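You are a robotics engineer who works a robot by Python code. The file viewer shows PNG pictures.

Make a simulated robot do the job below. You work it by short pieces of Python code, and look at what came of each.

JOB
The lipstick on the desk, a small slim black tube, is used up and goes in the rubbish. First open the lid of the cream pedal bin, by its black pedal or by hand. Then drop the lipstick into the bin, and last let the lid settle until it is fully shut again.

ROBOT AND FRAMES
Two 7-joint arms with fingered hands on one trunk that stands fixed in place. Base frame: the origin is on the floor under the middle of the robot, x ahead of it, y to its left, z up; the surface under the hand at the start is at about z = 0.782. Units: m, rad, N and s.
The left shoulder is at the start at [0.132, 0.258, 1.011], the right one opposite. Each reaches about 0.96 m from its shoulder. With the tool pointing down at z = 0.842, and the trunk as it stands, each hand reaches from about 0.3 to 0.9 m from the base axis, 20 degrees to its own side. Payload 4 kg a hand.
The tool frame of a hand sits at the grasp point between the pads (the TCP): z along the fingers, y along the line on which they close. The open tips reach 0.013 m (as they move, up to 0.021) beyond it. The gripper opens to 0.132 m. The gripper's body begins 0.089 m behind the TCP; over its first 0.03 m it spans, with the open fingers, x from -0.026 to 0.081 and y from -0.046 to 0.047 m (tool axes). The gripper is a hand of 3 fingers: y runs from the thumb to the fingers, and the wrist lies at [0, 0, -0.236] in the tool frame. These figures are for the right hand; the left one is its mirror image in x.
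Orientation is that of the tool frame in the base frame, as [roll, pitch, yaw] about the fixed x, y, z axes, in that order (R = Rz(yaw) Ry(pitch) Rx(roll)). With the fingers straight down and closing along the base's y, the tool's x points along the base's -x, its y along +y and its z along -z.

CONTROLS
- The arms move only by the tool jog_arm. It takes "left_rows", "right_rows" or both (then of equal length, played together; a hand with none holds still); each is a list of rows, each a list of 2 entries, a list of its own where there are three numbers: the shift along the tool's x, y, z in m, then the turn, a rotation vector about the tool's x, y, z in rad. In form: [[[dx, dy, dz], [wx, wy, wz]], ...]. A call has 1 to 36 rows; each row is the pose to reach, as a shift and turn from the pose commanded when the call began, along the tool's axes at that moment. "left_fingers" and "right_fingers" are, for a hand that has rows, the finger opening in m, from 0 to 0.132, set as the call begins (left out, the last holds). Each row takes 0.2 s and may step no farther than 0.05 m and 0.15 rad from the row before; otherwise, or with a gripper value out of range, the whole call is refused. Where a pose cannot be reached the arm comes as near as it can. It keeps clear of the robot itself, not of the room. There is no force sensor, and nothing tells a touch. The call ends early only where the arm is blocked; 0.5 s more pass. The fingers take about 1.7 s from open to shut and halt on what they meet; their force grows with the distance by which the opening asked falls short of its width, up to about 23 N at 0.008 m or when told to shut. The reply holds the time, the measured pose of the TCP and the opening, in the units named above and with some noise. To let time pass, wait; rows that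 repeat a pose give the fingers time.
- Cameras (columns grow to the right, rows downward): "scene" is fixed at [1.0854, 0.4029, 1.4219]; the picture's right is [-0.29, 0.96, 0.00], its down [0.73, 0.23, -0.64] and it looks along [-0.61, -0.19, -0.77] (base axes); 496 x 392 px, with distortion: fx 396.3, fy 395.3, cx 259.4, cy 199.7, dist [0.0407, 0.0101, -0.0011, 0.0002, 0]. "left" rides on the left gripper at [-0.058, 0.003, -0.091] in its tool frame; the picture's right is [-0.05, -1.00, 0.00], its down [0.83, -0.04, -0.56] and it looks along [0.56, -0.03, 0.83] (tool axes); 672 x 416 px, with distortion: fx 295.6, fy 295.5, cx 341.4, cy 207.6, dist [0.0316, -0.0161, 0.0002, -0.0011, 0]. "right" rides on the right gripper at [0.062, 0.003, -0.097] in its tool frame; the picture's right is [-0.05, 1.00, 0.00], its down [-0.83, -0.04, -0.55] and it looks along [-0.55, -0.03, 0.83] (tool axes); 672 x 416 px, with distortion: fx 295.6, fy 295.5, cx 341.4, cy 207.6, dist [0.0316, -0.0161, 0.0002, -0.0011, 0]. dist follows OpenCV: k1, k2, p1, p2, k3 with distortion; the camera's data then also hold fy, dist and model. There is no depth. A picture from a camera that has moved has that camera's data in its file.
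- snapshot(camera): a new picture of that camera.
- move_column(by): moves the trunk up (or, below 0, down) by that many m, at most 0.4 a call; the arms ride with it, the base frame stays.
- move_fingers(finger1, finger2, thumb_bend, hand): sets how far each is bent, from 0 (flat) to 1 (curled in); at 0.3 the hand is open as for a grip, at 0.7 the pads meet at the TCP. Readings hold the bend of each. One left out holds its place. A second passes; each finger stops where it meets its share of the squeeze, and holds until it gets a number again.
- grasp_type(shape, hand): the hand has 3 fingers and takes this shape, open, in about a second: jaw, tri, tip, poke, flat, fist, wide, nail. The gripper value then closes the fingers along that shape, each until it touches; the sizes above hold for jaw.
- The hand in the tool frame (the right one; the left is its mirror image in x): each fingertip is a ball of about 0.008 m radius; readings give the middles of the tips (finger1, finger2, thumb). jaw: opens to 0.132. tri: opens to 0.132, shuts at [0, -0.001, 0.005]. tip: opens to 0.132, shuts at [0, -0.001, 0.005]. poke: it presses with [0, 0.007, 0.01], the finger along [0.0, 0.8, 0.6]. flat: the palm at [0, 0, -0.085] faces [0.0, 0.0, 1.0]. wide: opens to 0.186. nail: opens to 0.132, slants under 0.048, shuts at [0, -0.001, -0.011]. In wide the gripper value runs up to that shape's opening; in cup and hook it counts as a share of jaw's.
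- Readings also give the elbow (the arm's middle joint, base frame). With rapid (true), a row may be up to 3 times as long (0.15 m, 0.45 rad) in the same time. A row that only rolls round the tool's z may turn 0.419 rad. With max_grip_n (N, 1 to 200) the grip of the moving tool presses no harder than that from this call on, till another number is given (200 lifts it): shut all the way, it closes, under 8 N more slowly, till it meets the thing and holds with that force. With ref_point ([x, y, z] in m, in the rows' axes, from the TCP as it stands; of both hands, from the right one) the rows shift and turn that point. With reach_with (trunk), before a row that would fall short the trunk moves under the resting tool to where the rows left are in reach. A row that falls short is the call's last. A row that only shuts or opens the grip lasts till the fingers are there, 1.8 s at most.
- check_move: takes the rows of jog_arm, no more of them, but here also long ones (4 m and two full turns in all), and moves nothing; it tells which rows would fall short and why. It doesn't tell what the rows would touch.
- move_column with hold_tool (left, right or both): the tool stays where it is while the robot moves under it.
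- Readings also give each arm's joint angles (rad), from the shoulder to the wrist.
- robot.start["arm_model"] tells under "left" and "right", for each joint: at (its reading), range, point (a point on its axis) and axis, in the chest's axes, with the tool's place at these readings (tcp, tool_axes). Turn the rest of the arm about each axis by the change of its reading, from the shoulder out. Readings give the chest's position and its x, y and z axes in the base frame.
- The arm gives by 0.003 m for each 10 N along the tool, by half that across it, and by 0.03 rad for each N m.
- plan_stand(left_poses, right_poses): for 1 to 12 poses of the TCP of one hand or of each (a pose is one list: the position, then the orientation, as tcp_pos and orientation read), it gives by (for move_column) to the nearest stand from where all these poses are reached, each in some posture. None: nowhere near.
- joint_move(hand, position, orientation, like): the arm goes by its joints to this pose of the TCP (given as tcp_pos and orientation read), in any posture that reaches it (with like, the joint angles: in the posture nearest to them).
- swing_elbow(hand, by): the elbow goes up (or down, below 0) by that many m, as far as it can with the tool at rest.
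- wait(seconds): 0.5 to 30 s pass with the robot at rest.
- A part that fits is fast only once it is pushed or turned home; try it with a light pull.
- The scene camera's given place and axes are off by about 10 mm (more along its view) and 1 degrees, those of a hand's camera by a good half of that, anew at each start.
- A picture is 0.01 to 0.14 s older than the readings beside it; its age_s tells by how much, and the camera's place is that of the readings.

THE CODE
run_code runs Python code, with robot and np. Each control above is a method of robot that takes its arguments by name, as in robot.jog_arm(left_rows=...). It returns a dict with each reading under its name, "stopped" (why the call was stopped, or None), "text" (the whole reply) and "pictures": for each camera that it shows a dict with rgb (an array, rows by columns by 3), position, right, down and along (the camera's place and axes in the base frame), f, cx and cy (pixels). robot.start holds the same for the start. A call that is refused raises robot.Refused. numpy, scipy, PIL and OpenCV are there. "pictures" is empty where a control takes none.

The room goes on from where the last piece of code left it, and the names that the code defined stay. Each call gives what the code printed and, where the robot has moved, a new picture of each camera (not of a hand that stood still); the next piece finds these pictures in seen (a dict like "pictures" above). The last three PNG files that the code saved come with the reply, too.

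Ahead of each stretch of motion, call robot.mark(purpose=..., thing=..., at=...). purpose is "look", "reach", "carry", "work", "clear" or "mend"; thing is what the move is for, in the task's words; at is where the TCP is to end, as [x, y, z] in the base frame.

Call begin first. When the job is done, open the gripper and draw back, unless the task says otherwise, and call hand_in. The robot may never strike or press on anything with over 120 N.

Request:
begin()

```text
The code runs in /workdir/runs/start0.
time_s: 0.0
left_tcp_pos: [0.5593, 0.2605, 0.9928]
left_orientation: [-3.139, -0.001, -3.139]
left_gripper_width: 0.1318
left_shape: jaw
left_bend: [0.3, 0.3, 0.3]
left_fingertips: [[-0.0113, 0.0741, 0.0051], [0.0114, 0.0743, 0.0048], [0.0005, -0.0747, 0.0037]]
left_joint angles: [2.173, 0.965, -1.285, 1.695, -1.374, 2.012, -0.777]
left_elbow: [0.3449, 0.5198, 1.0679]
right_tcp_pos: [0.4898, 0.0206, 1.0383]
right_orientation: [-3.141, 0.0, -3.141]
right_gripper_width: 0.1319
right_shape: jaw
right_bend: [0.3, 0.3, 0.3]
right_fingertips: [[0.0119, 0.0745, 0.0054], [-0.0111, 0.0737, 0.0051], [-0.0001, -0.0751, 0.0038]]
right_joint angles: [2.22, 0.257, -1.196, 1.524, -1.311, 2.011, 2.948]
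right_elbow: [0.4526, -0.3169, 1.1138]
trunk travel left (down, up): [-0.075, 0.387]
chest position: [0.1016, 0.0022, 1.0245]
chest axes: [[0.9266, -0.0005, -0.376], [0.0, 1.0, -0.0013], [0.376, 0.0012, 0.9266]]
at 0 s; pictures: scene, right, left
```

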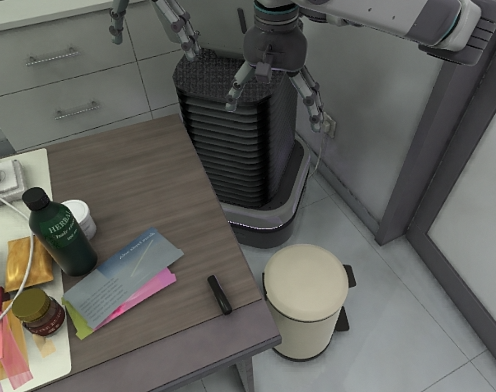

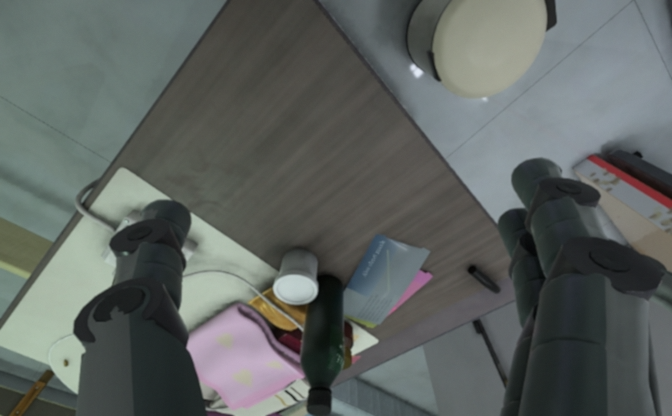

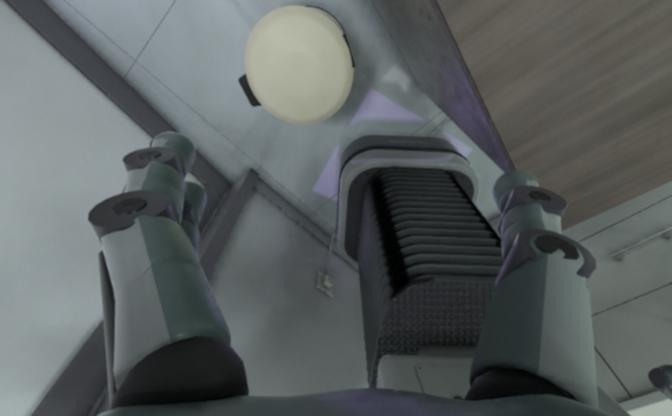

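```python
import numpy as np, cv2, json
from PIL import Image
s=robot.start
print(s.keys())
for k,v in s.items():
    if k not in('pictures','text'): print(k,v)
for c,p in s['pictures'].items():
    print(c,{k:v for k,v in p.items() if k!='rgb'})
P0=s['pictures']
def crop(p,box,name,sc=5):
    im=Image.fromarray(p['rgb']).crop(box)
    im=im.resize((im.width*sc,im.height*sc),Image.BICUBIC); im.save(name)
crop(P0['scene'],(190,220,380,380),'a.png',6)
crop(P0['left'],(210,0,400,140),'b.png',6)
crop(P0['right'],(390,0,580,120),'c.png',6)
```

```text
dict_keys(['stopped', 'text', 'time_s', 'left_tcp_pos', 'left_orientation', 'left_gripper_width', 'left_shape', 'left_bend', 'left_fingertips', 'left_joint angles', 'left_elbow', 'right_tcp_pos', 'right_orientation', 'right_gripper_width', 'right_shape', 'right_bend', 'right_fingertips', 'right_joint angles', 'right_elbow', 'trunk travel left (down, up)', 'chest position', 'chest axes', 'pictures', 'arm_model'])
stopped None
time_s 0.0
left_tcp_pos [0.5593, 0.2605, 0.9928]
left_orientation [-3.139, -0.001, -3.139]
left_gripper_width 0.1318
left_shape jaw
left_bend [0.3, 0.3, 0.3]
left_fingertips [[-0.0113, 0.0741, 0.0051], [0.0114, 0.0743, 0.0048], [0.0005, -0.0747, 0.0037]]
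left_joint angles [2.173, 0.965, -1.285, 1.695, -1.374, 2.012, -0.777]
left_elbow [0.3449, 0.5198, 1.0679]
right_tcp_pos [0.4898, 0.0206, 1.0383]
right_orientation [-3.141, 0.0, -3.141]
right_gripper_width 0.1319
right_shape jaw
right_bend [0.3, 0.3, 0.3]
right_fingertips [[0.0119, 0.0745, 0.0054], [-0.0111, 0.0737, 0.0051], [-0.0001, -0.0751, 0.0038]]
right_joint angles [2.22, 0.257, -1.196, 1.524, -1.311, 2.011, 2.948]
right_elbow [0.4526, -0.3169, 1.1138]
trunk travel left (down, up) [-0.075, 0.387]
chest position [0.1016, 0.0022, 1.0245]
chest axes [[0.9266, -0.0005, -0.376], [0.0, 1.0, -0.0013], [0.376, 0.0012, 0.9266]]
arm_model {'left': {'at': [2.17363, 0.96447, -1.28439, 1.69489, -1.37323, 2.01306, -0.77632], 'range': [[-1.15192, 2.96706], [-0.40143, 2.56563], [-2.56563, 2.56563], [0.03491, 2.51327], [-2.86234, 2.86234], [-2.00713, 2.00713], [-3.00197, 3.00197]], 'point': [[0.0334, 0.1834, -0.0006], [0.0334, 0.2569, -0.0005], [0.081, 0.3406, 0.0328], [0.2073, 0.5187, 0.1321], [0.2743, 0.4654, 0.2208], [0.3387, 0.2565, 0.3642], [0.3596, 0.2565, 0.3133]], 'axis': [[0.0005, -1.0, -0.0012], [-0.5721, -0.0012, 0.8202], [-0.467, -0.8216, -0.327], [0.7393, -0.1599, -0.6541], [-0.4236, 0.6447, -0.6364], [0.6584, 0.7016, 0.2725], [-0.381, -0.0016, 0.9246]], 'slides': [False, False, False, False, False, False, False], 'tcp': [0.4287, 0.2568, 0.1457], 'tool_axes': [[-0.9246, -0.0013, -0.381], [-0.0018, 1.0, 0.001], [0.381, 0.0016, -0.9246]]}, 'right': {'at': [2.22006, 0.25587, -1.19642, 1.52385, -1.31004, 2.01062, 2.94699], 'range': [[-1.15192, 2.96706], [-0.40143, 2.56563], [-2.56563, 2.56563], [0.03491, 2.51327], [-2.86234, 2.86234], [-2.00713, 2.00713], [-3.00197, 3.00197]], 'point': [[0.0336, -0.1859, -0.001], [0.0337, -0.2595, -0.0011], [0.1118, -0.2853, 0.059], [0.293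, -0.3171, 0.2128], [0.3171, -0.2207, 0.2857], [0.2579, 0.0165, 0.3783], [0.2788, 0.0166, 0.3274]], 'axis': [[0.0005, -1.0, -0.0012], [0.6095, 0.0012, -0.7927], [0.7671, -0.2533, 0.5894], [-0.6405, -0.355, 0.681], [-0.0007, 0.887, 0.4617], [-0.9071, 0.1937, -0.3736], [0.3811, 0.0015, -0.9245]], 'slides': [False, False, False, False, False, False, False], 'tcp': [0.3479, 0.0169, 0.1598], 'tool_axes': [[-0.9245, 0.0004, -0.3811], [-0.0002, 1.0, 0.0016], [0.3811, 0.0015, -0.9245]]}}
scene {'position': array([1.0854, 0.4029, 1.4219]), 'right': array([-0.2929,  0.9561,  0.    ]), 'down': array([ 0.7345,  0.225 , -0.6402]), 'along': array([-0.6121, -0.1875, -0.7682]), 'f': 396.3, 'cx': 259.4, 'cy': 199.7, 'fy': 395.3, 'dist': array([ 0.0407,  0.0101, -0.0011,  0.0002,  0.    ]), 'model': 'radial', 'age_s': 0.099}
right {'position': array([0.427 , 0.0228, 1.1351]), 'right': array([5.410e-02, 9.985e-01, 3.000e-04]), 'down': array([ 0.8308, -0.0452,  0.5547]), 'along': array([ 0.5539, -0.0297, -0.8321]), 'f': 295.6, 'cx': 341.4, 'cy': 207.6, 'fy': 295.5, 'dist': array([ 0.0316, -0.0161,  0.0002, -0.0011,  0.    ]), 'model': 'radial', 'age_s': 0.045}
left {'position': array([0.6159, 0.262 , 1.0827]), 'right': array([ 0.0528, -0.9986,  0.0027]), 'down': array([-0.8304, -0.0425,  0.5556]), 'along': array([-0.5546, -0.0316, -0.8315]), 'f': 295.6, 'cx': 341.4, 'cy': 207.6, 'fy': 295.5, 'dist': array([ 0.0316, -0.0161,  0.0002, -0.0011,  0.    ]), 'model': 'radial', 'age_s': 0.045}
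at 0 s; pictures: a.png, b.png, c.png
```

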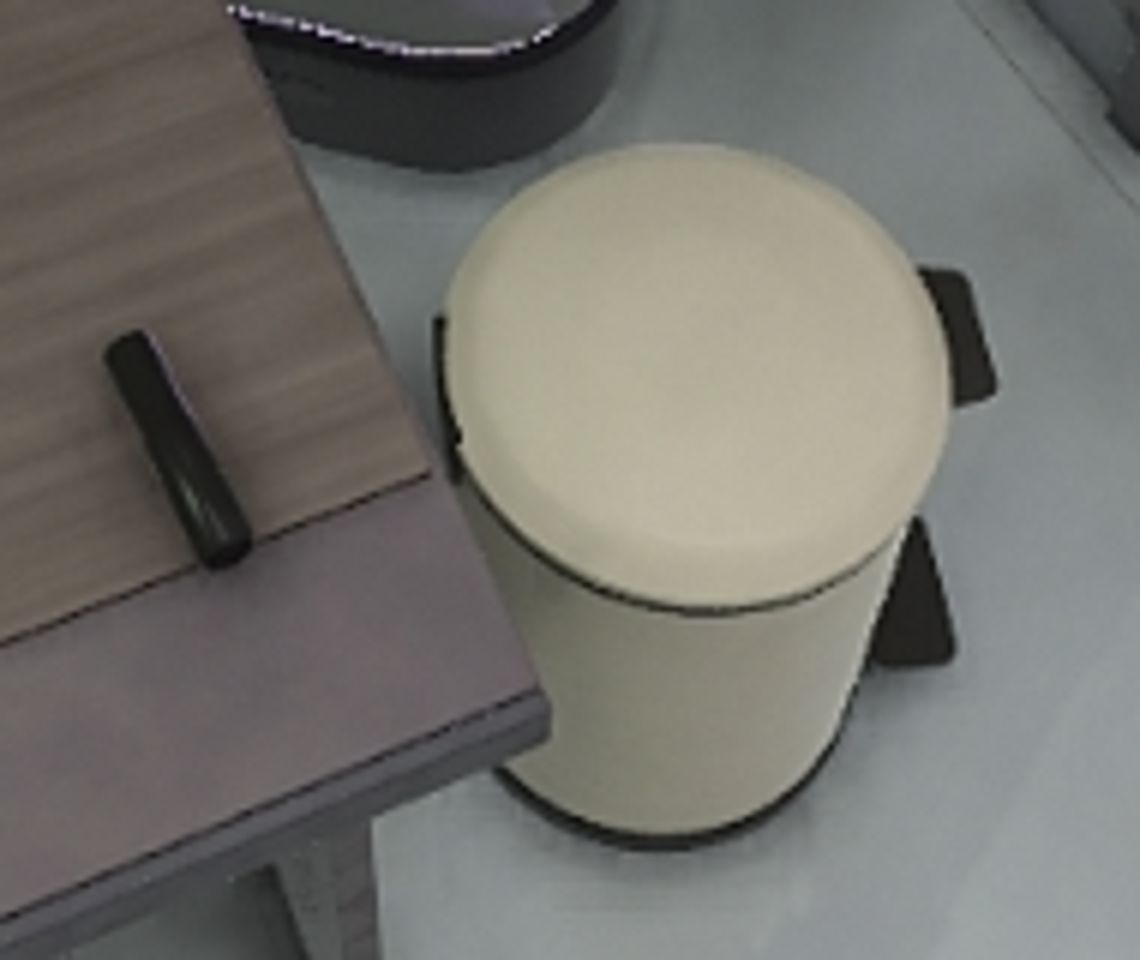

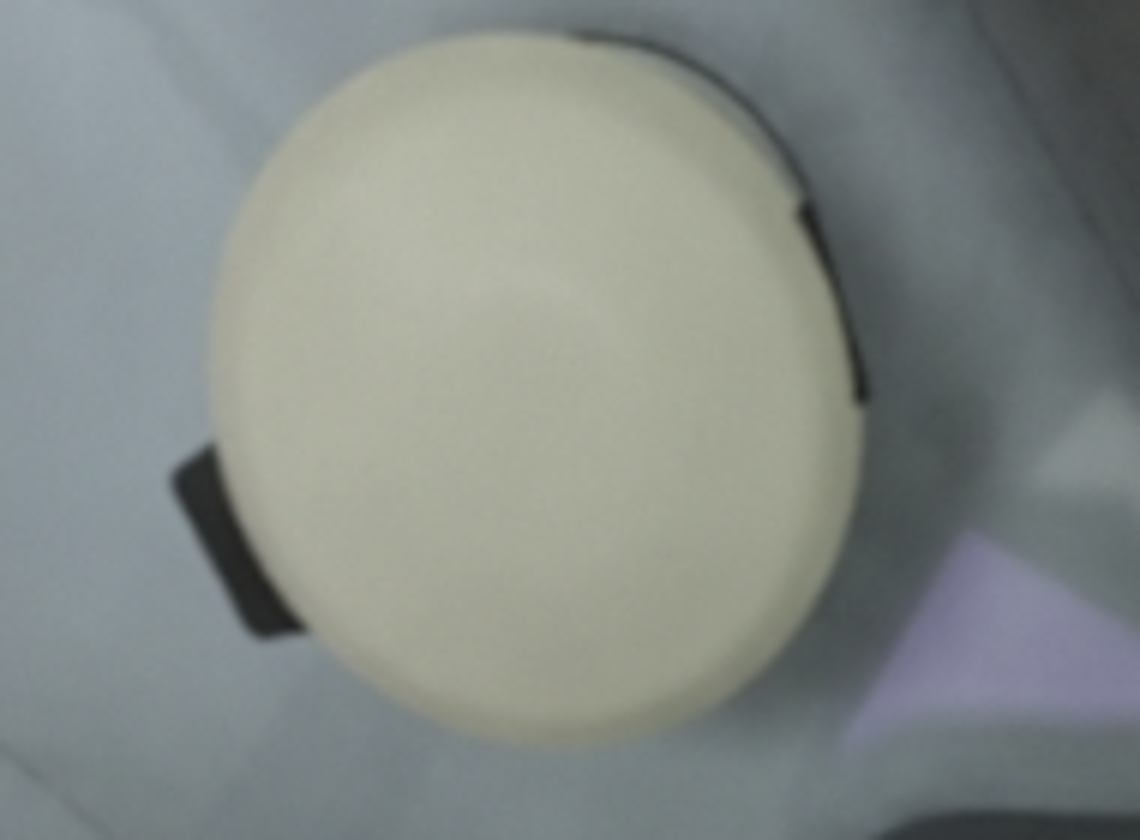

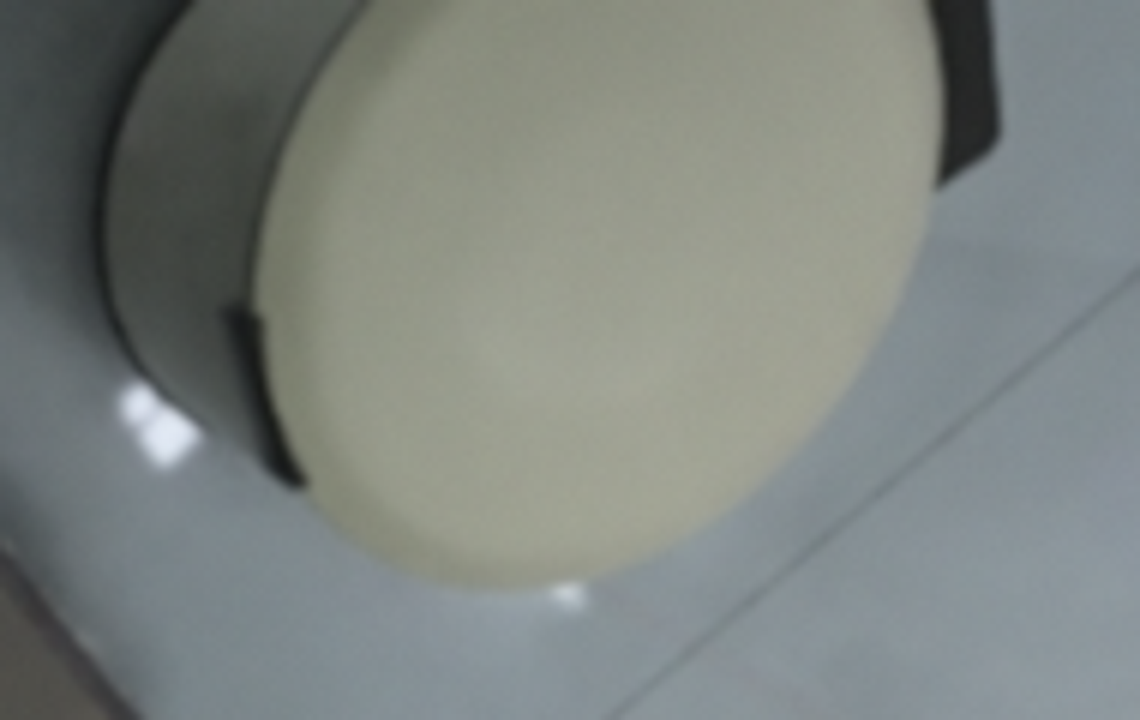

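```python
from scipy.spatial.transform import Rotation as Rot
from scipy.optimize import least_squares
def Kof(p): return np.array([[p['f'],0,p['cx']],[0,p['fy'],p['cy']],[0,0,1]])
def Rc(p):
    M=np.array([p['right'],p['down'],p['along']],float); U,_,Vt=np.linalg.svd(M); return U@Vt
def ray(p,uv):
    x=cv2.undistortPoints(np.array([[uv]],float),Kof(p),np.array(p['dist'],float))[0,0]
    d=Rc(p).T@np.array([x[0],x[1],1]); return np.array(p['position'],float),d/np.linalg.norm(d)
def onz(p,uv,z):
    o,d=ray(p,uv); return o+d*(z-o[2])/d[2]
def proj(p,X):
    X=np.atleast_2d(np.array(X,float)); Xc=(X-p['position'])@Rc(p).T
    uv,_=cv2.projectPoints(Xc,np.zeros(3),np.zeros(3),Kof(p),np.array(p['dist'],float)); return uv[:,0]
def tri(*obs):
    A=np.zeros((3,3));b=np.zeros(3)
    for p,uv in obs:
        o,d=ray(p,uv);M=np.eye(3)-np.outer(d,d);A+=M;b+=M@o
    X=np.linalg.solve(A,b)
    return X,[np.round(proj(p,X)[0]-uv,1) for p,uv in obs]
np.set_printoptions(precision=4,suppress=True)
S,L,R=P0['scene'],P0['left'],P0['right']
def cs(x,y,box,sc): return (box[0]+(x+.5)/sc-.5,box[1]+(y+.5)/sc-.5)
a=lambda x,y:cs(x,y,(190,220),6); b=lambda x,y:cs(x,y,(210,0),6); c=lambda x,y:cs(x,y,(390,0),6)
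print('tab corner +x',tri((S,a(997,397)),(L,b(170,480)),(R,c(1002,140))))
print('tab corner -x',tri((S,a(966,268)),(L,b(255,640))))
print('hinge +x',tri((S,a(455,445)),(L,b(803,205)),(R,c(300,487))))
print('hinge -x',tri((S,a(437,318)),(L,b(865,403)),(R,c(240,312))))
for z in (0.02,0.04): print('pedal',onz(S,a(957,660),z),onz(S,a(920,517),z),onz(S,a(875,665),z))
print('base',onz(S,a(660,850),0),onz(S,a(497,775),0),onz(S,a(840,750),0),onz(R,c(97,230),0),onz(L,b(720,75),0))
print('lip',onz(S,a(125,340),.79),onz(S,a(228,555),.79))
print('lip',onz(R,(471,268),.79),onz(R,(498,291),.79))
print(tri((S,a(125,340)),(R,(471,268))),tri((S,a(228,555)),(R,(498,291))))
print('desk',onz(S,(178,114),.782),onz(S,a(540,690),.782),onz(S,a(430,472),.782),onz(S,(0,157),.782))
crop(R,(440,240,540,320),'a.png',8)
crop(S,(0,0,496,392),'b.png',3)
crop(R,(0,0,672,416),'c.png',2)
```

```text
tab corner +x (array([0.4733, 0.4998, 0.3551]), [array([-4.3,  0. ]), array([-5.5, -2.4]), array([ 1.6, -3.8])])
tab corner -x (array([0.4011, 0.4775, 0.3426]), [array([-3.6,  1.3]), array([-4.2,  2.5])])
hinge +x (array([0.5777, 0.2573, 0.3632]), [array([-2.7, -0.5]), array([-1.8, -3.1]), array([ 2., -3.])])
hinge -x (array([0.5143, 0.2289, 0.3602]), [array([-2.7,  0.1]), array([-0.8, -1.7]), array([ 2.9, -3. ])])
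pedal [0.4572 0.5479 0.02  ] [0.3731 0.5122 0.02  ] [0.4749 0.5016 0.02  ]
pedal [0.4662 0.5458 0.04  ] [0.3832 0.5106 0.04  ] [0.4836 0.5002 0.04  ]
base [0.6107 0.4031 0.    ] [0.5975 0.3016 0.    ] [0.5232 0.492  0.    ] [0.5186 0.2323 0.    ] [0.6042 0.2939 0.    ]
lip [0.778  0.2173 0.79  ] [0.8323 0.2697 0.79  ]
lip [0.7851 0.2132 0.79  ] [0.8426 0.269  0.79  ]
(array([0.7808, 0.2149, 0.7924]), [array([-2. ,  0.4]), array([ 2.2, -0.9])]) (array([0.8356, 0.2682, 0.7947]), [array([-1.7,  0.4]), array([ 1.7, -0.6])])
desk [ 0.3636 -0.0355  0.782 ] [0.8405 0.3623 0.782 ] [0.7883 0.3152 0.782 ] [ 0.6274 -0.351   0.782 ]
at 0 s; pictures: a.png, b.png, c.png
```

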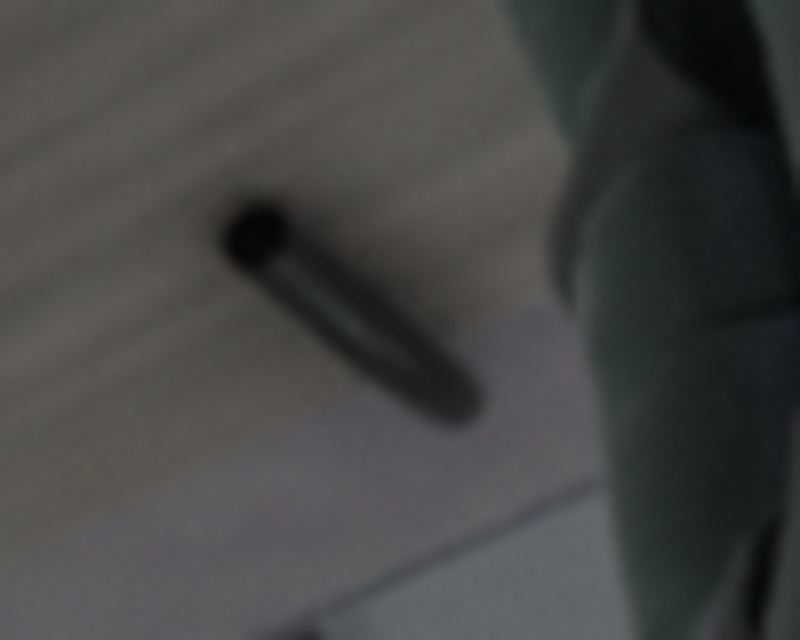

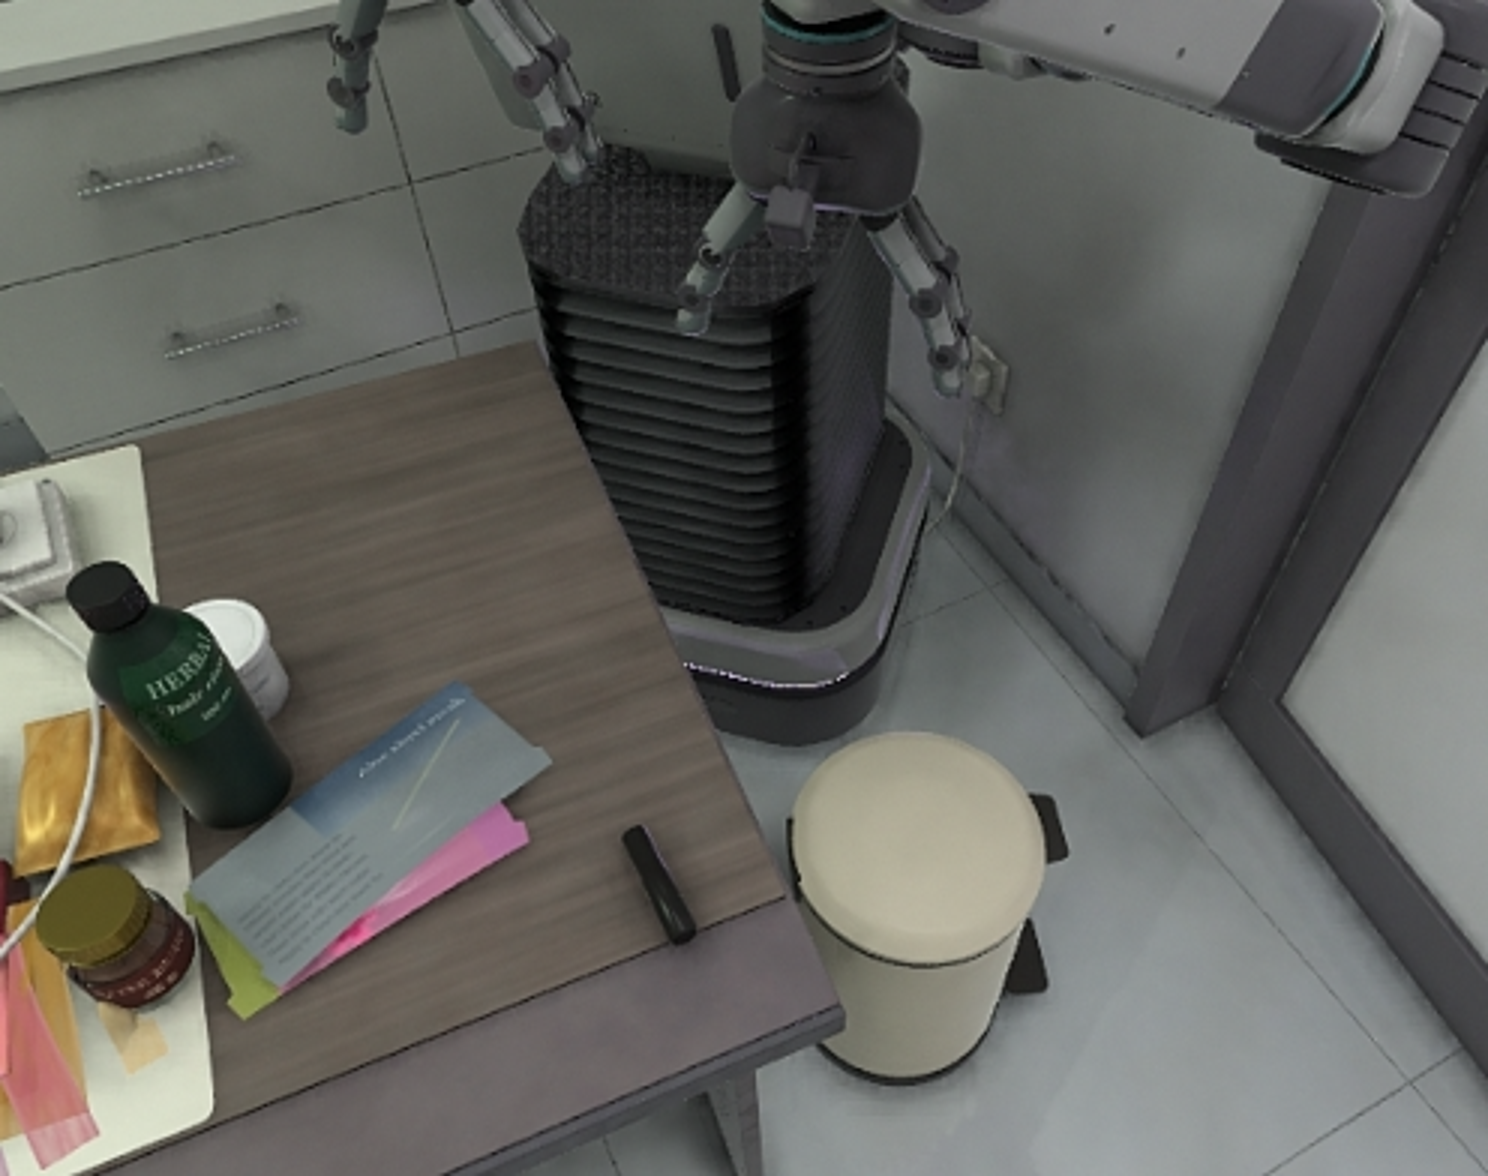

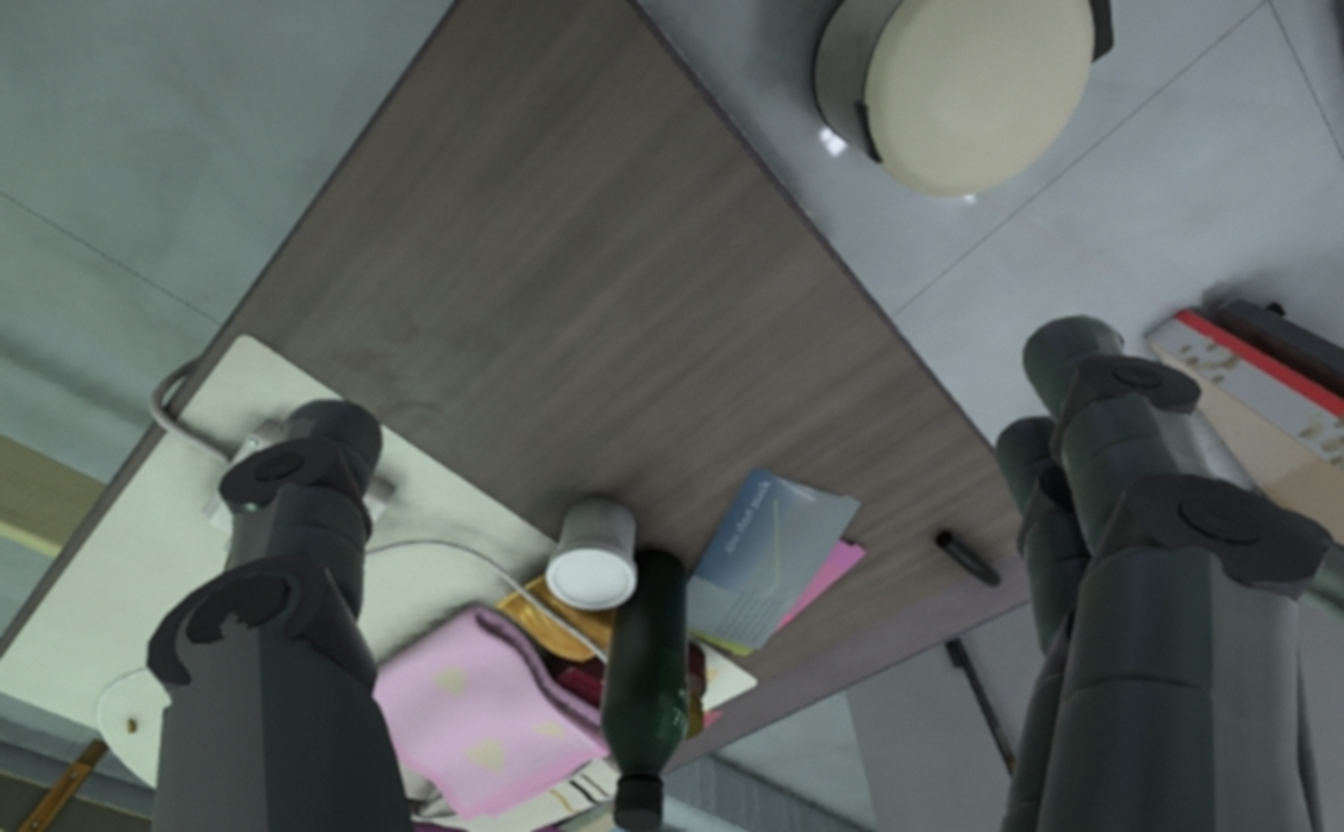

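```python
def frame(z,y):
    z=np.array(z,float);z/=np.linalg.norm(z);y=np.array(y,float);y=y-z*(y@z);y/=np.linalg.norm(y)
    return np.column_stack([np.cross(y,z),y,z])
def rpy(M): return list(Rot.from_matrix(M).as_euler('xyz'))
def pose(p,M): return [float(v) for v in list(p)+rpy(M)]
def ps(**k):
    try:
        r=robot.plan_stand(**k); return r['text']
    except Exception as e: return 'ERR '+str(e)
for z in (0.10,0.06,0.03):
    print('pedal',z,ps(left_poses=[pose([0.43,0.52,z],frame([0.15,0.2,-1],[0,1,0]))]))
print('tab down',ps(left_poses=[pose([0.435,0.495,0.35],frame([0,0,-1],[0,1,0]))]))
for t in (0,20,35,50):
    th=np.radians(t); u=np.array([0.72,0.69,0])
    z=u*np.sin(th)+np.array([0,0,-np.cos(th)])
    for sg in (1,-1):
        print('R lip',t,sg,ps(right_poses=[pose([0.81,0.242,0.792],frame(z,sg*np.array([-0.69,0.72,0])))]))
print('L lip',ps(left_poses=[pose([0.81,0.242,0.792],frame([0,0,-1],[-0.69,0.72,0]))]))
for z in (0.45,0.55,0.65):
    print('R drop',z,ps(right_poses=[pose([0.46,0.39,z],frame([0.15,0.11,-0.14],[-0.69,0.72,0]))]))
```

```text
pedal 0.1 by: None
pedal 0.06 by: None
pedal 0.03 by: None
tab down by: 0.0
R lip 0 1 by: None
R lip 0 -1 by: None
R lip 20 1 by: None
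R lip 20 -1 by: None
R lip 35 1 by: None
R lip 35 -1 by: None
R lip 50 1 by: 0.0
R lip 50 -1 by: 0.0
L lip by: 0.0
R drop 0.45 by: None
R drop 0.55 by: None
R drop 0.65 by: None
at 0 s; pictures: scene
```

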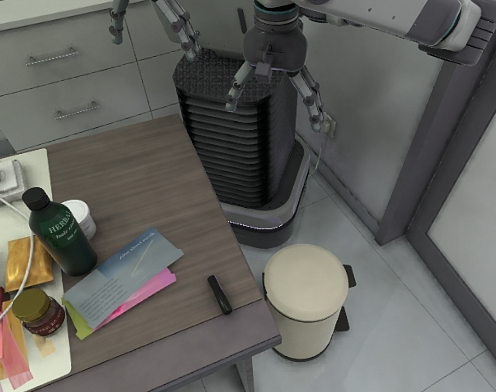

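```python
AM=s['arm_model']
def chest(r): return np.array(r['chest position']),np.array(r['chest axes']).T
CH=chest(s)
def fk(hand,q,ch=None,full=False):
    m=AM[hand]; cp,cR=ch if ch else CH
    Rm=np.eye(3);t=np.zeros(3);pts=[]
    for i in range(7):
        p=np.array(m['point'][i]);ax=np.array(m['axis'][i]);ax=ax/np.linalg.norm(ax)
        pts.append(cp+cR@(Rm@p+t))
        Ri=cv2.Rodrigues(ax*(q[i]-m['at'][i]))[0]
        t=t+Rm@(p-Ri@p);Rm=Rm@Ri
    P=cp+cR@(Rm@np.array(m['tcp'])+t);M=cR@Rm@np.array(m['tool_axes']).T
    return (P,M,np.array(pts)) if full else (P,M)
for h in('left','right'):
    P,M,pts=fk(h,s[h+'_joint angles'],full=True);print(P,M,pts,sep='\n')
def ik(hand,P,M,q0,ch=None,w=0.002):
    rg=np.array(AM[hand]['range']);q0=np.clip(q0,rg[:,0]+1e-3,rg[:,1]-1e-3)
    def f(q):
        p,m=fk(hand,q,ch);return np.r_[p-P,0.2*Rot.from_matrix(m@M.T).as_rotvec(),w*(q-q0)]
    r=least_squares(f,q0,bounds=(rg[:,0],rg[:,1]));return r.x,np.linalg.norm(r.fun[:6])
import time
t0=time.time()
for P in ([0.46,0.39,0.45],[0.46,0.37,0.55],[0.47,0.36,0.65],[0.40,0.30,0.5],[0.45,0.27,0.6],[0.5,0.27,0.62]):
    for z in ([0.33,0.62,-0.5],[0.2,0.7,-0.5],[0.3,0.7,-0.3],[0.1,0.6,-0.7],[0.3,0.5,-0.7]):
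        out=[]
        for y in ([-0.9,0.4,0],[0.9,-0.4,0],[0,0,1],[0,0,-1]):
            out.append(ps(right_poses=[pose(P,frame(z,y))]))
        print(P,z,out)
    print(time.time()-t0)
```

```text
[0.5539 0.2591 0.9975]
[[-1.     -0.0014  0.0055]
 [-0.0014  1.      0.0003]
 [-0.0055  0.0003 -1.    ]]
[[0.1323 0.1856 1.0111]
 [0.1324 0.2591 1.0111]
 [0.189  0.3428 1.0239]
 [0.3433 0.5211 1.0681]
 [0.4388 0.4679 1.1251]
 [0.5526 0.2591 1.2338]
 [0.5529 0.2591 1.1787]]
[0.4845 0.0187 1.0419]
[[-0.9999  0.0027  0.0064]
 [ 0.0027  1.      0.0003]
 [-0.0064  0.0004 -0.9999]]
[[ 0.1324 -0.1837  1.0112]
 [ 0.1324 -0.2573  1.0111]
 [ 0.2274 -0.2832  1.0375]
 [ 0.453  -0.3152  1.1119]
 [ 0.5029 -0.2188  1.1703]
 [ 0.483   0.0185  1.2782]
 [ 0.4833  0.0186  1.2232]]
[0.46, 0.39, 0.45] [0.33, 0.62, -0.5] ['by: None', 'by: None', 'by: None', 'by: None']
[0.46, 0.39, 0.45] [0.2, 0.7, -0.5] ['by: 0.0', 'by: 0.0', 'by: 0.0', 'by: 0.0']
[0.46, 0.39, 0.45] [0.3, 0.7, -0.3] ['by: None', 'by: None', 'by: None', 'by: None']
[0.46, 0.39, 0.45] [0.1, 0.6, -0.7] ['by: None', 'by: None', 'by: None', 'by: None']
[0.46, 0.39, 0.45] [0.3, 0.5, -0.7] ['by: None', 'by: None', 'by: None', 'by: None']
3.657012701034546
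[0.46, 0.37, 0.55] [0.33, 0.62, -0.5] ['by: 0.0', 'by: 0.0', 'by: 0.0', 'by: 0.0']
[0.46, 0.37, 0.55] [0.2, 0.7, -0.5] ['by: 0.0', 'by: 0.0', 'by: 0.0', 'by: 0.0']
[0.46, 0.37, 0.55] [0.3, 0.7, -0.3] ['by: 0.0', 'by: 0.0', 'by: 0.0', 'by: 0.0']
[0.46, 0.37, 0.55] [0.1, 0.6, -0.7] ['by: 0.0', 'by: 0.0', 'by: 0.0', 'by: 0.0']
[0.46, 0.37, 0.55] [0.3, 0.5, -0.7] ['by: 0.0', 'by: 0.0', 'by: 0.0', 'by: 0.0']
7.400113821029663
[0.47, 0.36, 0.65] [0.33, 0.62, -0.5] ['by: 0.0', 'by: 0.0', 'by: 0.0', 'by: 0.0']
[0.47, 0.36, 0.65] [0.2, 0.7, -0.5] ['by: 0.0', 'by: 0.0', 'by: 0.0', 'by: 0.0']
[0.47, 0.36, 0.65] [0.3, 0.7, -0.3] ['by: 0.0', 'by: 0.0', 'by: 0.0', 'by: 0.0']
[0.47, 0.36, 0.65] [0.1, 0.6, -0.7] ['by: 0.0', 'by: 0.0', 'by: 0.0', 'by: 0.0']
[0.47, 0.36, 0.65] [0.3, 0.5, -0.7] ['by: 0.0', 'by: 0.0', 'by: 0.0', 'by: 0.0']
11.20053744316101
[0.4, 0.3, 0.5] [0.33, 0.62, -0.5] ['by: 0.0', 'by: 0.0', 'by: 0.0', 'by: 0.0']
[0.4, 0.3, 0.5] [0.2, 0.7, -0.5] ['by: 0.0', 'by: 0.0', 'by: 0.0', 'by: 0.0']
[0.4, 0.3, 0.5] [0.3, 0.7, -0.3] ['by: 0.0', 'by: 0.0', 'by: 0.0', 'by: 0.0']
[0.4, 0.3, 0.5] [0.1, 0.6, -0.7] ['by: 0.0', 'by: 0.0', 'by: 0.0', 'by: 0.0']
[0.4, 0.3, 0.5] [0.3, 0.5, -0.7] ['by: 0.0', 'by: 0.0', 'by: 0.0', 'by: 0.0']
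14.9718759059906
[0.45, 0.27, 0.6] [0.33, 0.62, -0.5] ['by: 0.0', 'by: 0.0', 'by: 0.0', 'by: 0.0']
[0.45, 0.27, 0.6] [0.2, 0.7, -0.5] ['by: 0.0', 'by: 0.0', 'by: 0.0', 'by: 0.0']
[0.45, 0.27, 0.6] [0.3, 0.7, -0.3] ['by: 0.0', 'by: 0.0', 'by: 0.0', 'by: 0.0']
[0.45, 0.27, 0.6] [0.1, 0.6, -0.7] ['by: 0.0', 'by: 0.0', 'by: 0.0', 'by: 0.0']
[0.45, 0.27, 0.6] [0.3, 0.5, -0.7] ['by: 0.0', 'by: 0.0', 'by: 0.0', 'by: 0.0']
18.740471363067627
[0.5, 0.27, 0.62] [0.33, 0.62, -0.5] ['by: 0.0', 'by: 0.0', 'by: 0.0', 'by: 0.0']
[0.5, 0.27, 0.62] [0.2, 0.7, -0.5] ['by: 0.0', 'by: 0.0', 'by: 0.0', 'by: 0.0']
[0.5, 0.27, 0.62] [0.3, 0.7, -0.3] ['by: 0.0', 'by: 0.0', 'by: 0.0', 'by: 0.0']
[0.5, 0.27, 0.62] [0.1, 0.6, -0.7] ['by: 0.0', 'by: 0.0', 'by: 0.0', 'by: 0.0']
[0.5, 0.27, 0.62] [0.3, 0.5, -0.7] ['by: 0.0', 'by: 0.0', 'by: 0.0', 'by: 0.0']
22.51574182510376
at 0 s; pictures: scene
```

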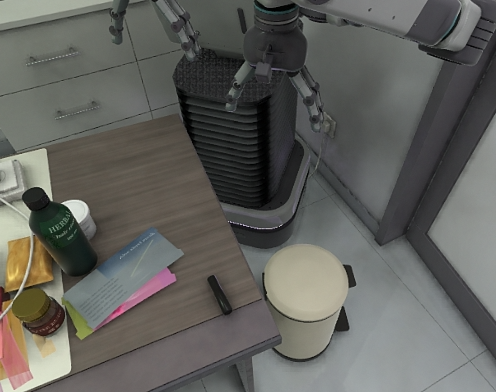

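```python
t3=lambda x,y:cs(x,y,(0,0),3)
for n,uv in dict(post_front=(1143,737),post_l=(1125,718),post_r=(1215,705),door=(1488,1010),skirt1=(1125,715),skirt2=(935,520)).items():
    print(n,onz(S,t3(*uv),0))
print('L post',onz(L,(252,168),0),onz(L,(222,196),0),onz(L,(30,0),0),onz(L,(355,268),0))
# fit lid circle, base circle
lidS=[a(*p) for p in [(500,520),(560,570),(640,603),(720,610),(800,597),(870,558)]]
lidR=[c(*p) for p in [(360,5),(310,80),(275,160),(256,240)]]
baseS=[a(*p) for p in [(500,778),(560,825),(660,850),(760,825),(820,775)]]
baseR=[c(*p) for p in [(180,5),(125,90),(98,200),(105,310),(135,375)]]
baseL=[b(*p) for p in [(600,33),(680,52),(750,105),(800,180)]]
def fitc(obs,z):
    X=np.array([onz(p,uv,z)[:2] for p,uvs in obs for uv in uvs])
    r=least_squares(lambda v:np.linalg.norm(X-v[:2],axis=1)-v[2],[.5,.36,.11]);return r.x,np.std(r.fun)
print('base',fitc([(S,baseS),(R,baseR),(L,baseL)],0.003))
silL=[b(*p) for p in [(500,30),(360,75),(250,205),(210,360),(235,510),(330,655),(450,728),(570,748),(700,715),(800,620),(858,480)]]
silS=[a(*p) for p in [(445,340),(480,240),(570,170),(680,142),(800,170),(900,245),(950,370),(935,480)]]
silR=[c(*p) for p in [(330,510),(420,575),(510,590),(620,570),(750,490),(860,360),(930,200),(943,90)]]
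for z in (0.33,0.345,0.36,0.375):
    print(z,fitc([(L,silL)],z),fitc([(S,silS+lidS)],z),fitc([(R,silR+lidR)],z))
crop(L,(0,0,672,416),'a.png',2)
```

```text
post_front [0.0436 0.6219 0.    ]
post_l [0.0183 0.5941 0.    ]
post_r [-0.0426  0.7145  0.    ]
door [0.3148 1.0486 0.    ]
skirt1 [0.013  0.5935 0.    ]
skirt2 [-0.2874  0.2508  0.    ]
L post [0.0668 0.5902 0.    ] [-0.0728  0.7322  0.    ] [0.5867 1.181  0.    ] [-0.4725  0.132   0.    ]
base (array([0.4962, 0.3592, 0.1261]), np.float64(0.005833011980642459))
0.33 (array([0.4903, 0.3513, 0.1251]), np.float64(0.0010093743941767827)) (array([0.4804, 0.365 , 0.1313]), np.float64(0.0017642845963669385)) (array([0.5077, 0.3638, 0.1299]), np.float64(0.001099868274312889))
0.345 (array([0.4928, 0.3495, 0.1226]), np.float64(0.0009892593205582739)) (array([0.4887, 0.3655, 0.1295]), np.float64(0.0017400476983492415)) (array([0.5062, 0.3574, 0.1274]), np.float64(0.0010793763799960003))
0.36 (array([0.4953, 0.3477, 0.1201]), np.float64(0.0009691442469414132)) (array([0.497 , 0.366 , 0.1277]), np.float64(0.0017158108003315772)) (array([0.5047, 0.3511, 0.125 ]), np.float64(0.0010588844856787162))
0.375 (array([0.4978, 0.346 , 0.1176]), np.float64(0.0009490291733213935)) (array([0.5053, 0.3665, 0.1259]), np.float64(0.0016915739023139077)) (array([0.5032, 0.3447, 0.1226]), np.float64(0.001038392591361573))
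at 0 s; pictures: a.png
```

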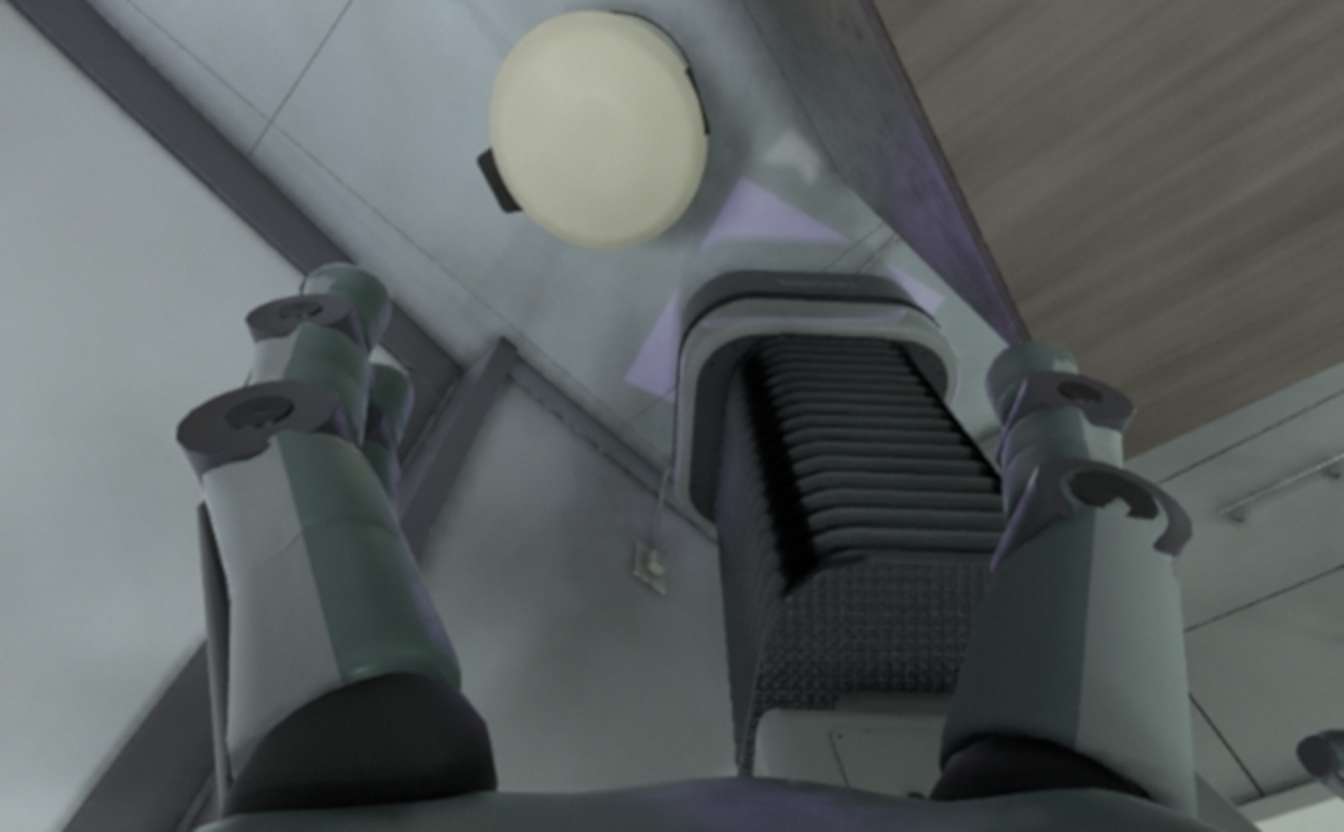

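```python
def meas(r,h='left'): return np.array(r[h+'_tcp_pos']),Rot.from_euler('xyz',r[h+'_orientation']).as_matrix()
CMD=[np.array([0.5593,0.2605,0.9928]),Rot.from_euler('xyz',[np.pi,0,np.pi]).as_matrix()]
def rows_of(poses,ref=None):
    P,M=ref if ref else CMD
    return [[[float(v) for v in M.T@(p-P)],[float(v) for v in Rot.from_matrix(M.T@m).as_rotvec()]] for p,m in poses]
def ease(n): 
    t=np.arange(1,n+1)/n; return 0.5*(3*t**2-2*t**3)+0.5*t
def line(P1,M1,n,ref=None):
    P,M=ref if ref else CMD; rv=Rot.from_matrix(M.T@M1).as_rotvec()
    return [(P+(np.array(P1)-P)*u,M@Rot.from_rotvec(rv*u).as_matrix()) for u in ease(n)]
LOG=[]
def play(poses,**k):
    global CMD,last
    r=robot.jog_arm(left_rows=rows_of(poses),**k); last=r
    if r['stopped'] is None: CMD=[np.array(poses[-1][0]),poses[-1][1]]
    else: CMD=list(meas(r))
    P,M=meas(r); LOG.append(r)
    print('stopped',r['stopped'],'t',r['time_s'],'P',P,'err',P-poses[-1][0],'rot err',Rot.from_matrix(M@poses[-1][1].T).as_rotvec())
    print('w',r['left_gripper_width'],'elbow',r['left_elbow'],'q',r['left_joint angles'],'chest',r['chest position'])
    return r
u=np.array([0.72,0.694,0]);u/=np.linalg.norm(u)
Mg=frame([0,0,-1],[-u[1],u[0],0])
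Ppre=np.array([0.8195,0.253,0.86])
path=line(Ppre,Mg,9)
print(robot.check_move(left_rows=rows_of(path))['text'])
print(robot.check_move(left_rows=rows_of([(np.array([0.8195,0.253,0.792]),Mg)])))
```

```text
every row is in reach
left fingertips at the last pose, as now bent (base frame): [[0.775, 0.313, 0.857], [0.758, 0.296, 0.857], [0.87, 0.197, 0.858]]
{'stopped': None, 'text': 'every row is in reach\nleft fingertips at the last pose, as now bent (base frame): [[0.775, 0.313, 0.789], [0.758, 0.296, 0.789], [0.87, 0.197, 0.79]]', 'every row is in reach': '', 'left fingertips at the last pose, as now bent (base frame)': [[0.775, 0.313, 0.789], [0.758, 0.296, 0.789], [0.87, 0.197, 0.79]], 'pictures': {}}
at 0 s; pictures: scene
```

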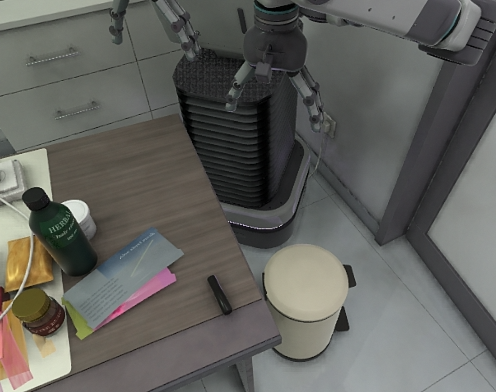

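```python
fv=np.array([-0.41,0.912,0]);fv/=np.linalg.norm(fv);sv=np.array([fv[1],-fv[0],0]);Z=np.array([0,0,1.])
C=np.array([0.497,0.356,0.355])
def Mbin(pitch,yaw=0):
    Rz=Rot.from_rotvec(Z*np.radians(yaw)).as_matrix()
    return Rz@frame(sv*np.cos(np.radians(pitch))-Z*np.sin(np.radians(pitch)),fv)
q=np.array(s['left_joint angles'])
for pit in (25,35,45):
    ps_=[(np.array([0.8195,0.253,0.792]),Mg),(np.array([0.75,0.33,0.88]),Mg),(np.array([0.5,0.5,0.7]),Mbin(65))]
    ps_.append((C+fv*0.15-sv*0.07-Z*0.0,Mbin(pit)))
    ps_.append((C+fv*0.15-sv*0.015-Z*0.03,Mbin(pit)))
    for th in (20,45,70):
        t=np.radians(th);ps_.append((C+fv*(-0.125+0.26*np.cos(t)+0.016+0.009*np.sin(t))-sv*0.015+Z*(0.26*np.sin(t)-0.02),Mbin(pit+th*0.2)))
    print(pit,robot.check_move(left_rows=rows_of(ps_))['text'])
    qq=q.copy()
    for p,m in ps_:
        qq,e=ik('left',p,m,qq);print(p,qq.round(2),round(e,4),fk('left',qq,full=True)[2][3])
```

```text
25 left hand would fall short: row 4, 5, 6, 7, 8 (row 4: joint 3, 5 at its end (1 is at the shoulder); short by 0.222 m and 0.419 rad; another posture of the arm reaches the last pose; with reach_with the robot looks for a place from which the rows are in reach)
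left fingertips at the last pose, as now bent (base frame): [[0.467, 0.409, 0.588], [0.453, 0.403, 0.569], [0.52, 0.27, 0.579]]
[0.8195 0.253  0.792 ] [ 1.95  0.38 -1.49  0.56 -1.64  1.62 -0.62] 0.0001 [0.4598 0.3547 1.0139]
[0.75 0.33 0.88] [ 2.06  0.72 -1.45  0.99 -1.61  1.77 -0.54] 0.0 [0.4067 0.4592 1.0438]
[0.5 0.5 0.7] [ 1.86  1.83 -1.7   2.13 -2.    1.06 -0.73] 0.0001 [0.0744 0.5952 1.0125]
[0.3717 0.4641 0.355 ] [ 0.52  0.98 -1.75  1.33 -0.95 -1.33 -1.87] 0.0001 [0.156  0.5248 0.7986]
[0.4218 0.4867 0.325 ] [ 0.58  0.9  -1.74  1.14 -0.94 -1.2  -1.81] 0.0 [0.174  0.5066 0.7801]
[0.4266 0.4761 0.4239] [ 0.63  1.2  -1.71  1.63 -0.87 -1.2  -2.03] 0.0 [0.1656 0.5647 0.8632]
[0.45   0.4239 0.5188] [ 0.7   1.37 -1.66  2.05 -0.69 -1.22 -2.32] 0.0 [0.161  0.5856 0.9166]
[0.4881 0.3393 0.5793] [ 0.81  1.28 -1.6   2.28 -0.42 -1.38 -2.63] 0.0 [0.186  0.5749 0.8937]
35 left hand would fall short: row 4, 5, 6, 7, 8 (row 4: joint 3, 5 at its end (1 is at the shoulder); short by 0.205 m and 0.297 rad; another posture of the arm reaches the last pose; with reach_with the robot looks for a place from which the rows are in reach)
left fingertips at the last pose, as now bent (base frame): [[0.467, 0.41, 0.586], [0.451, 0.402, 0.57], [0.52, 0.27, 0.579]]
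[0.8195 0.253  0.792 ] [ 1.95  0.38 -1.49  0.56 -1.64  1.62 -0.62] 0.0001 [0.4598 0.3547 1.0139]
[0.75 0.33 0.88] [ 2.06  0.72 -1.45  0.99 -1.61  1.77 -0.54] 0.0 [0.4067 0.4592 1.0438]
[0.5 0.5 0.7] [ 1.86  1.83 -1.7   2.13 -2.    1.06 -0.73] 0.0001 [0.0744 0.5952 1.0125]
[0.3717 0.4641 0.355 ] [-0.37  0.16  0.31  1.54 -2.65 -0.08 -1.63] 0.0001 [-0.0739  0.3229  0.747 ]
[0.4218 0.4867 0.325 ] [-0.2   0.23  0.28  1.35 -2.66 -0.08 -1.6 ] 0.0 [-0.0217  0.3446  0.719 ]
[0.4266 0.4761 0.4239] [-0.39  0.69 -0.18  1.71 -0.98 -0.55 -2.77] 0.0002 [-0.0309  0.4711  0.7995]
[0.45   0.4239 0.5188] [-0.42  0.96 -0.26  2.13 -0.54 -0.91 -3.  ] 0.0 [0.0088 0.5332 0.85  ]
[0.4881 0.3393 0.5793] [ 0.14  1.15 -0.77  2.33 -0.23 -1.29 -3.  ] 0.0001 [0.1161 0.5603 0.8518]
45 left hand would fall short: row 4, 5, 6, 7 (row 4: joint 3, 5 at its end (1 is at the shoulder); short by 0.18 m and 0.175 rad; another posture of the arm reaches the last pose; with reach_with the robot looks for a place from which the rows are in reach)
left fingertips at the last pose, as now bent (base frame): [[0.468, 0.41, 0.584], [0.449, 0.401, 0.571], [0.519, 0.27, 0.578]]
[0.8195 0.253  0.792 ] [ 1.95  0.38 -1.49  0.56 -1.64  1.62 -0.62] 0.0001 [0.4598 0.3547 1.0139]
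[0.75 0.33 0.88] [ 2.06  0.72 -1.45  0.99 -1.61  1.77 -0.54] 0.0 [0.4067 0.4592 1.0438]
[0.5 0.5 0.7] [ 1.86  1.83 -1.7   2.13 -2.    1.06 -0.73] 0.0001 [0.0744 0.5952 1.0125]
[0.3717 0.4641 0.355 ] [-0.38  0.2   0.34  1.68 -2.86  0.23 -1.37] 0.0001 [-0.0751  0.337   0.7517]
[0.4218 0.4867 0.325 ] [-0.21  0.27  0.3   1.48 -2.86  0.23 -1.36] 0.0 [-0.0228  0.3597  0.7244]
[0.4266 0.4761 0.4239] [-0.34  0.26  0.4   1.87 -2.82  0.57 -1.35] 0.0 [-0.0594  0.359   0.7473]
[0.45   0.4239 0.5188] [-0.27  0.09  0.47  2.19 -2.86  0.99 -1.45] 0.0015 [-0.0494  0.3044  0.726 ]
[0.4881 0.3393 0.5793] [-0.05  0.74  0.04  2.31 -2.86  1.38 -0.69] 0.0002 [0.0562 0.4888 0.7707]
at 0 s; pictures: scene
```

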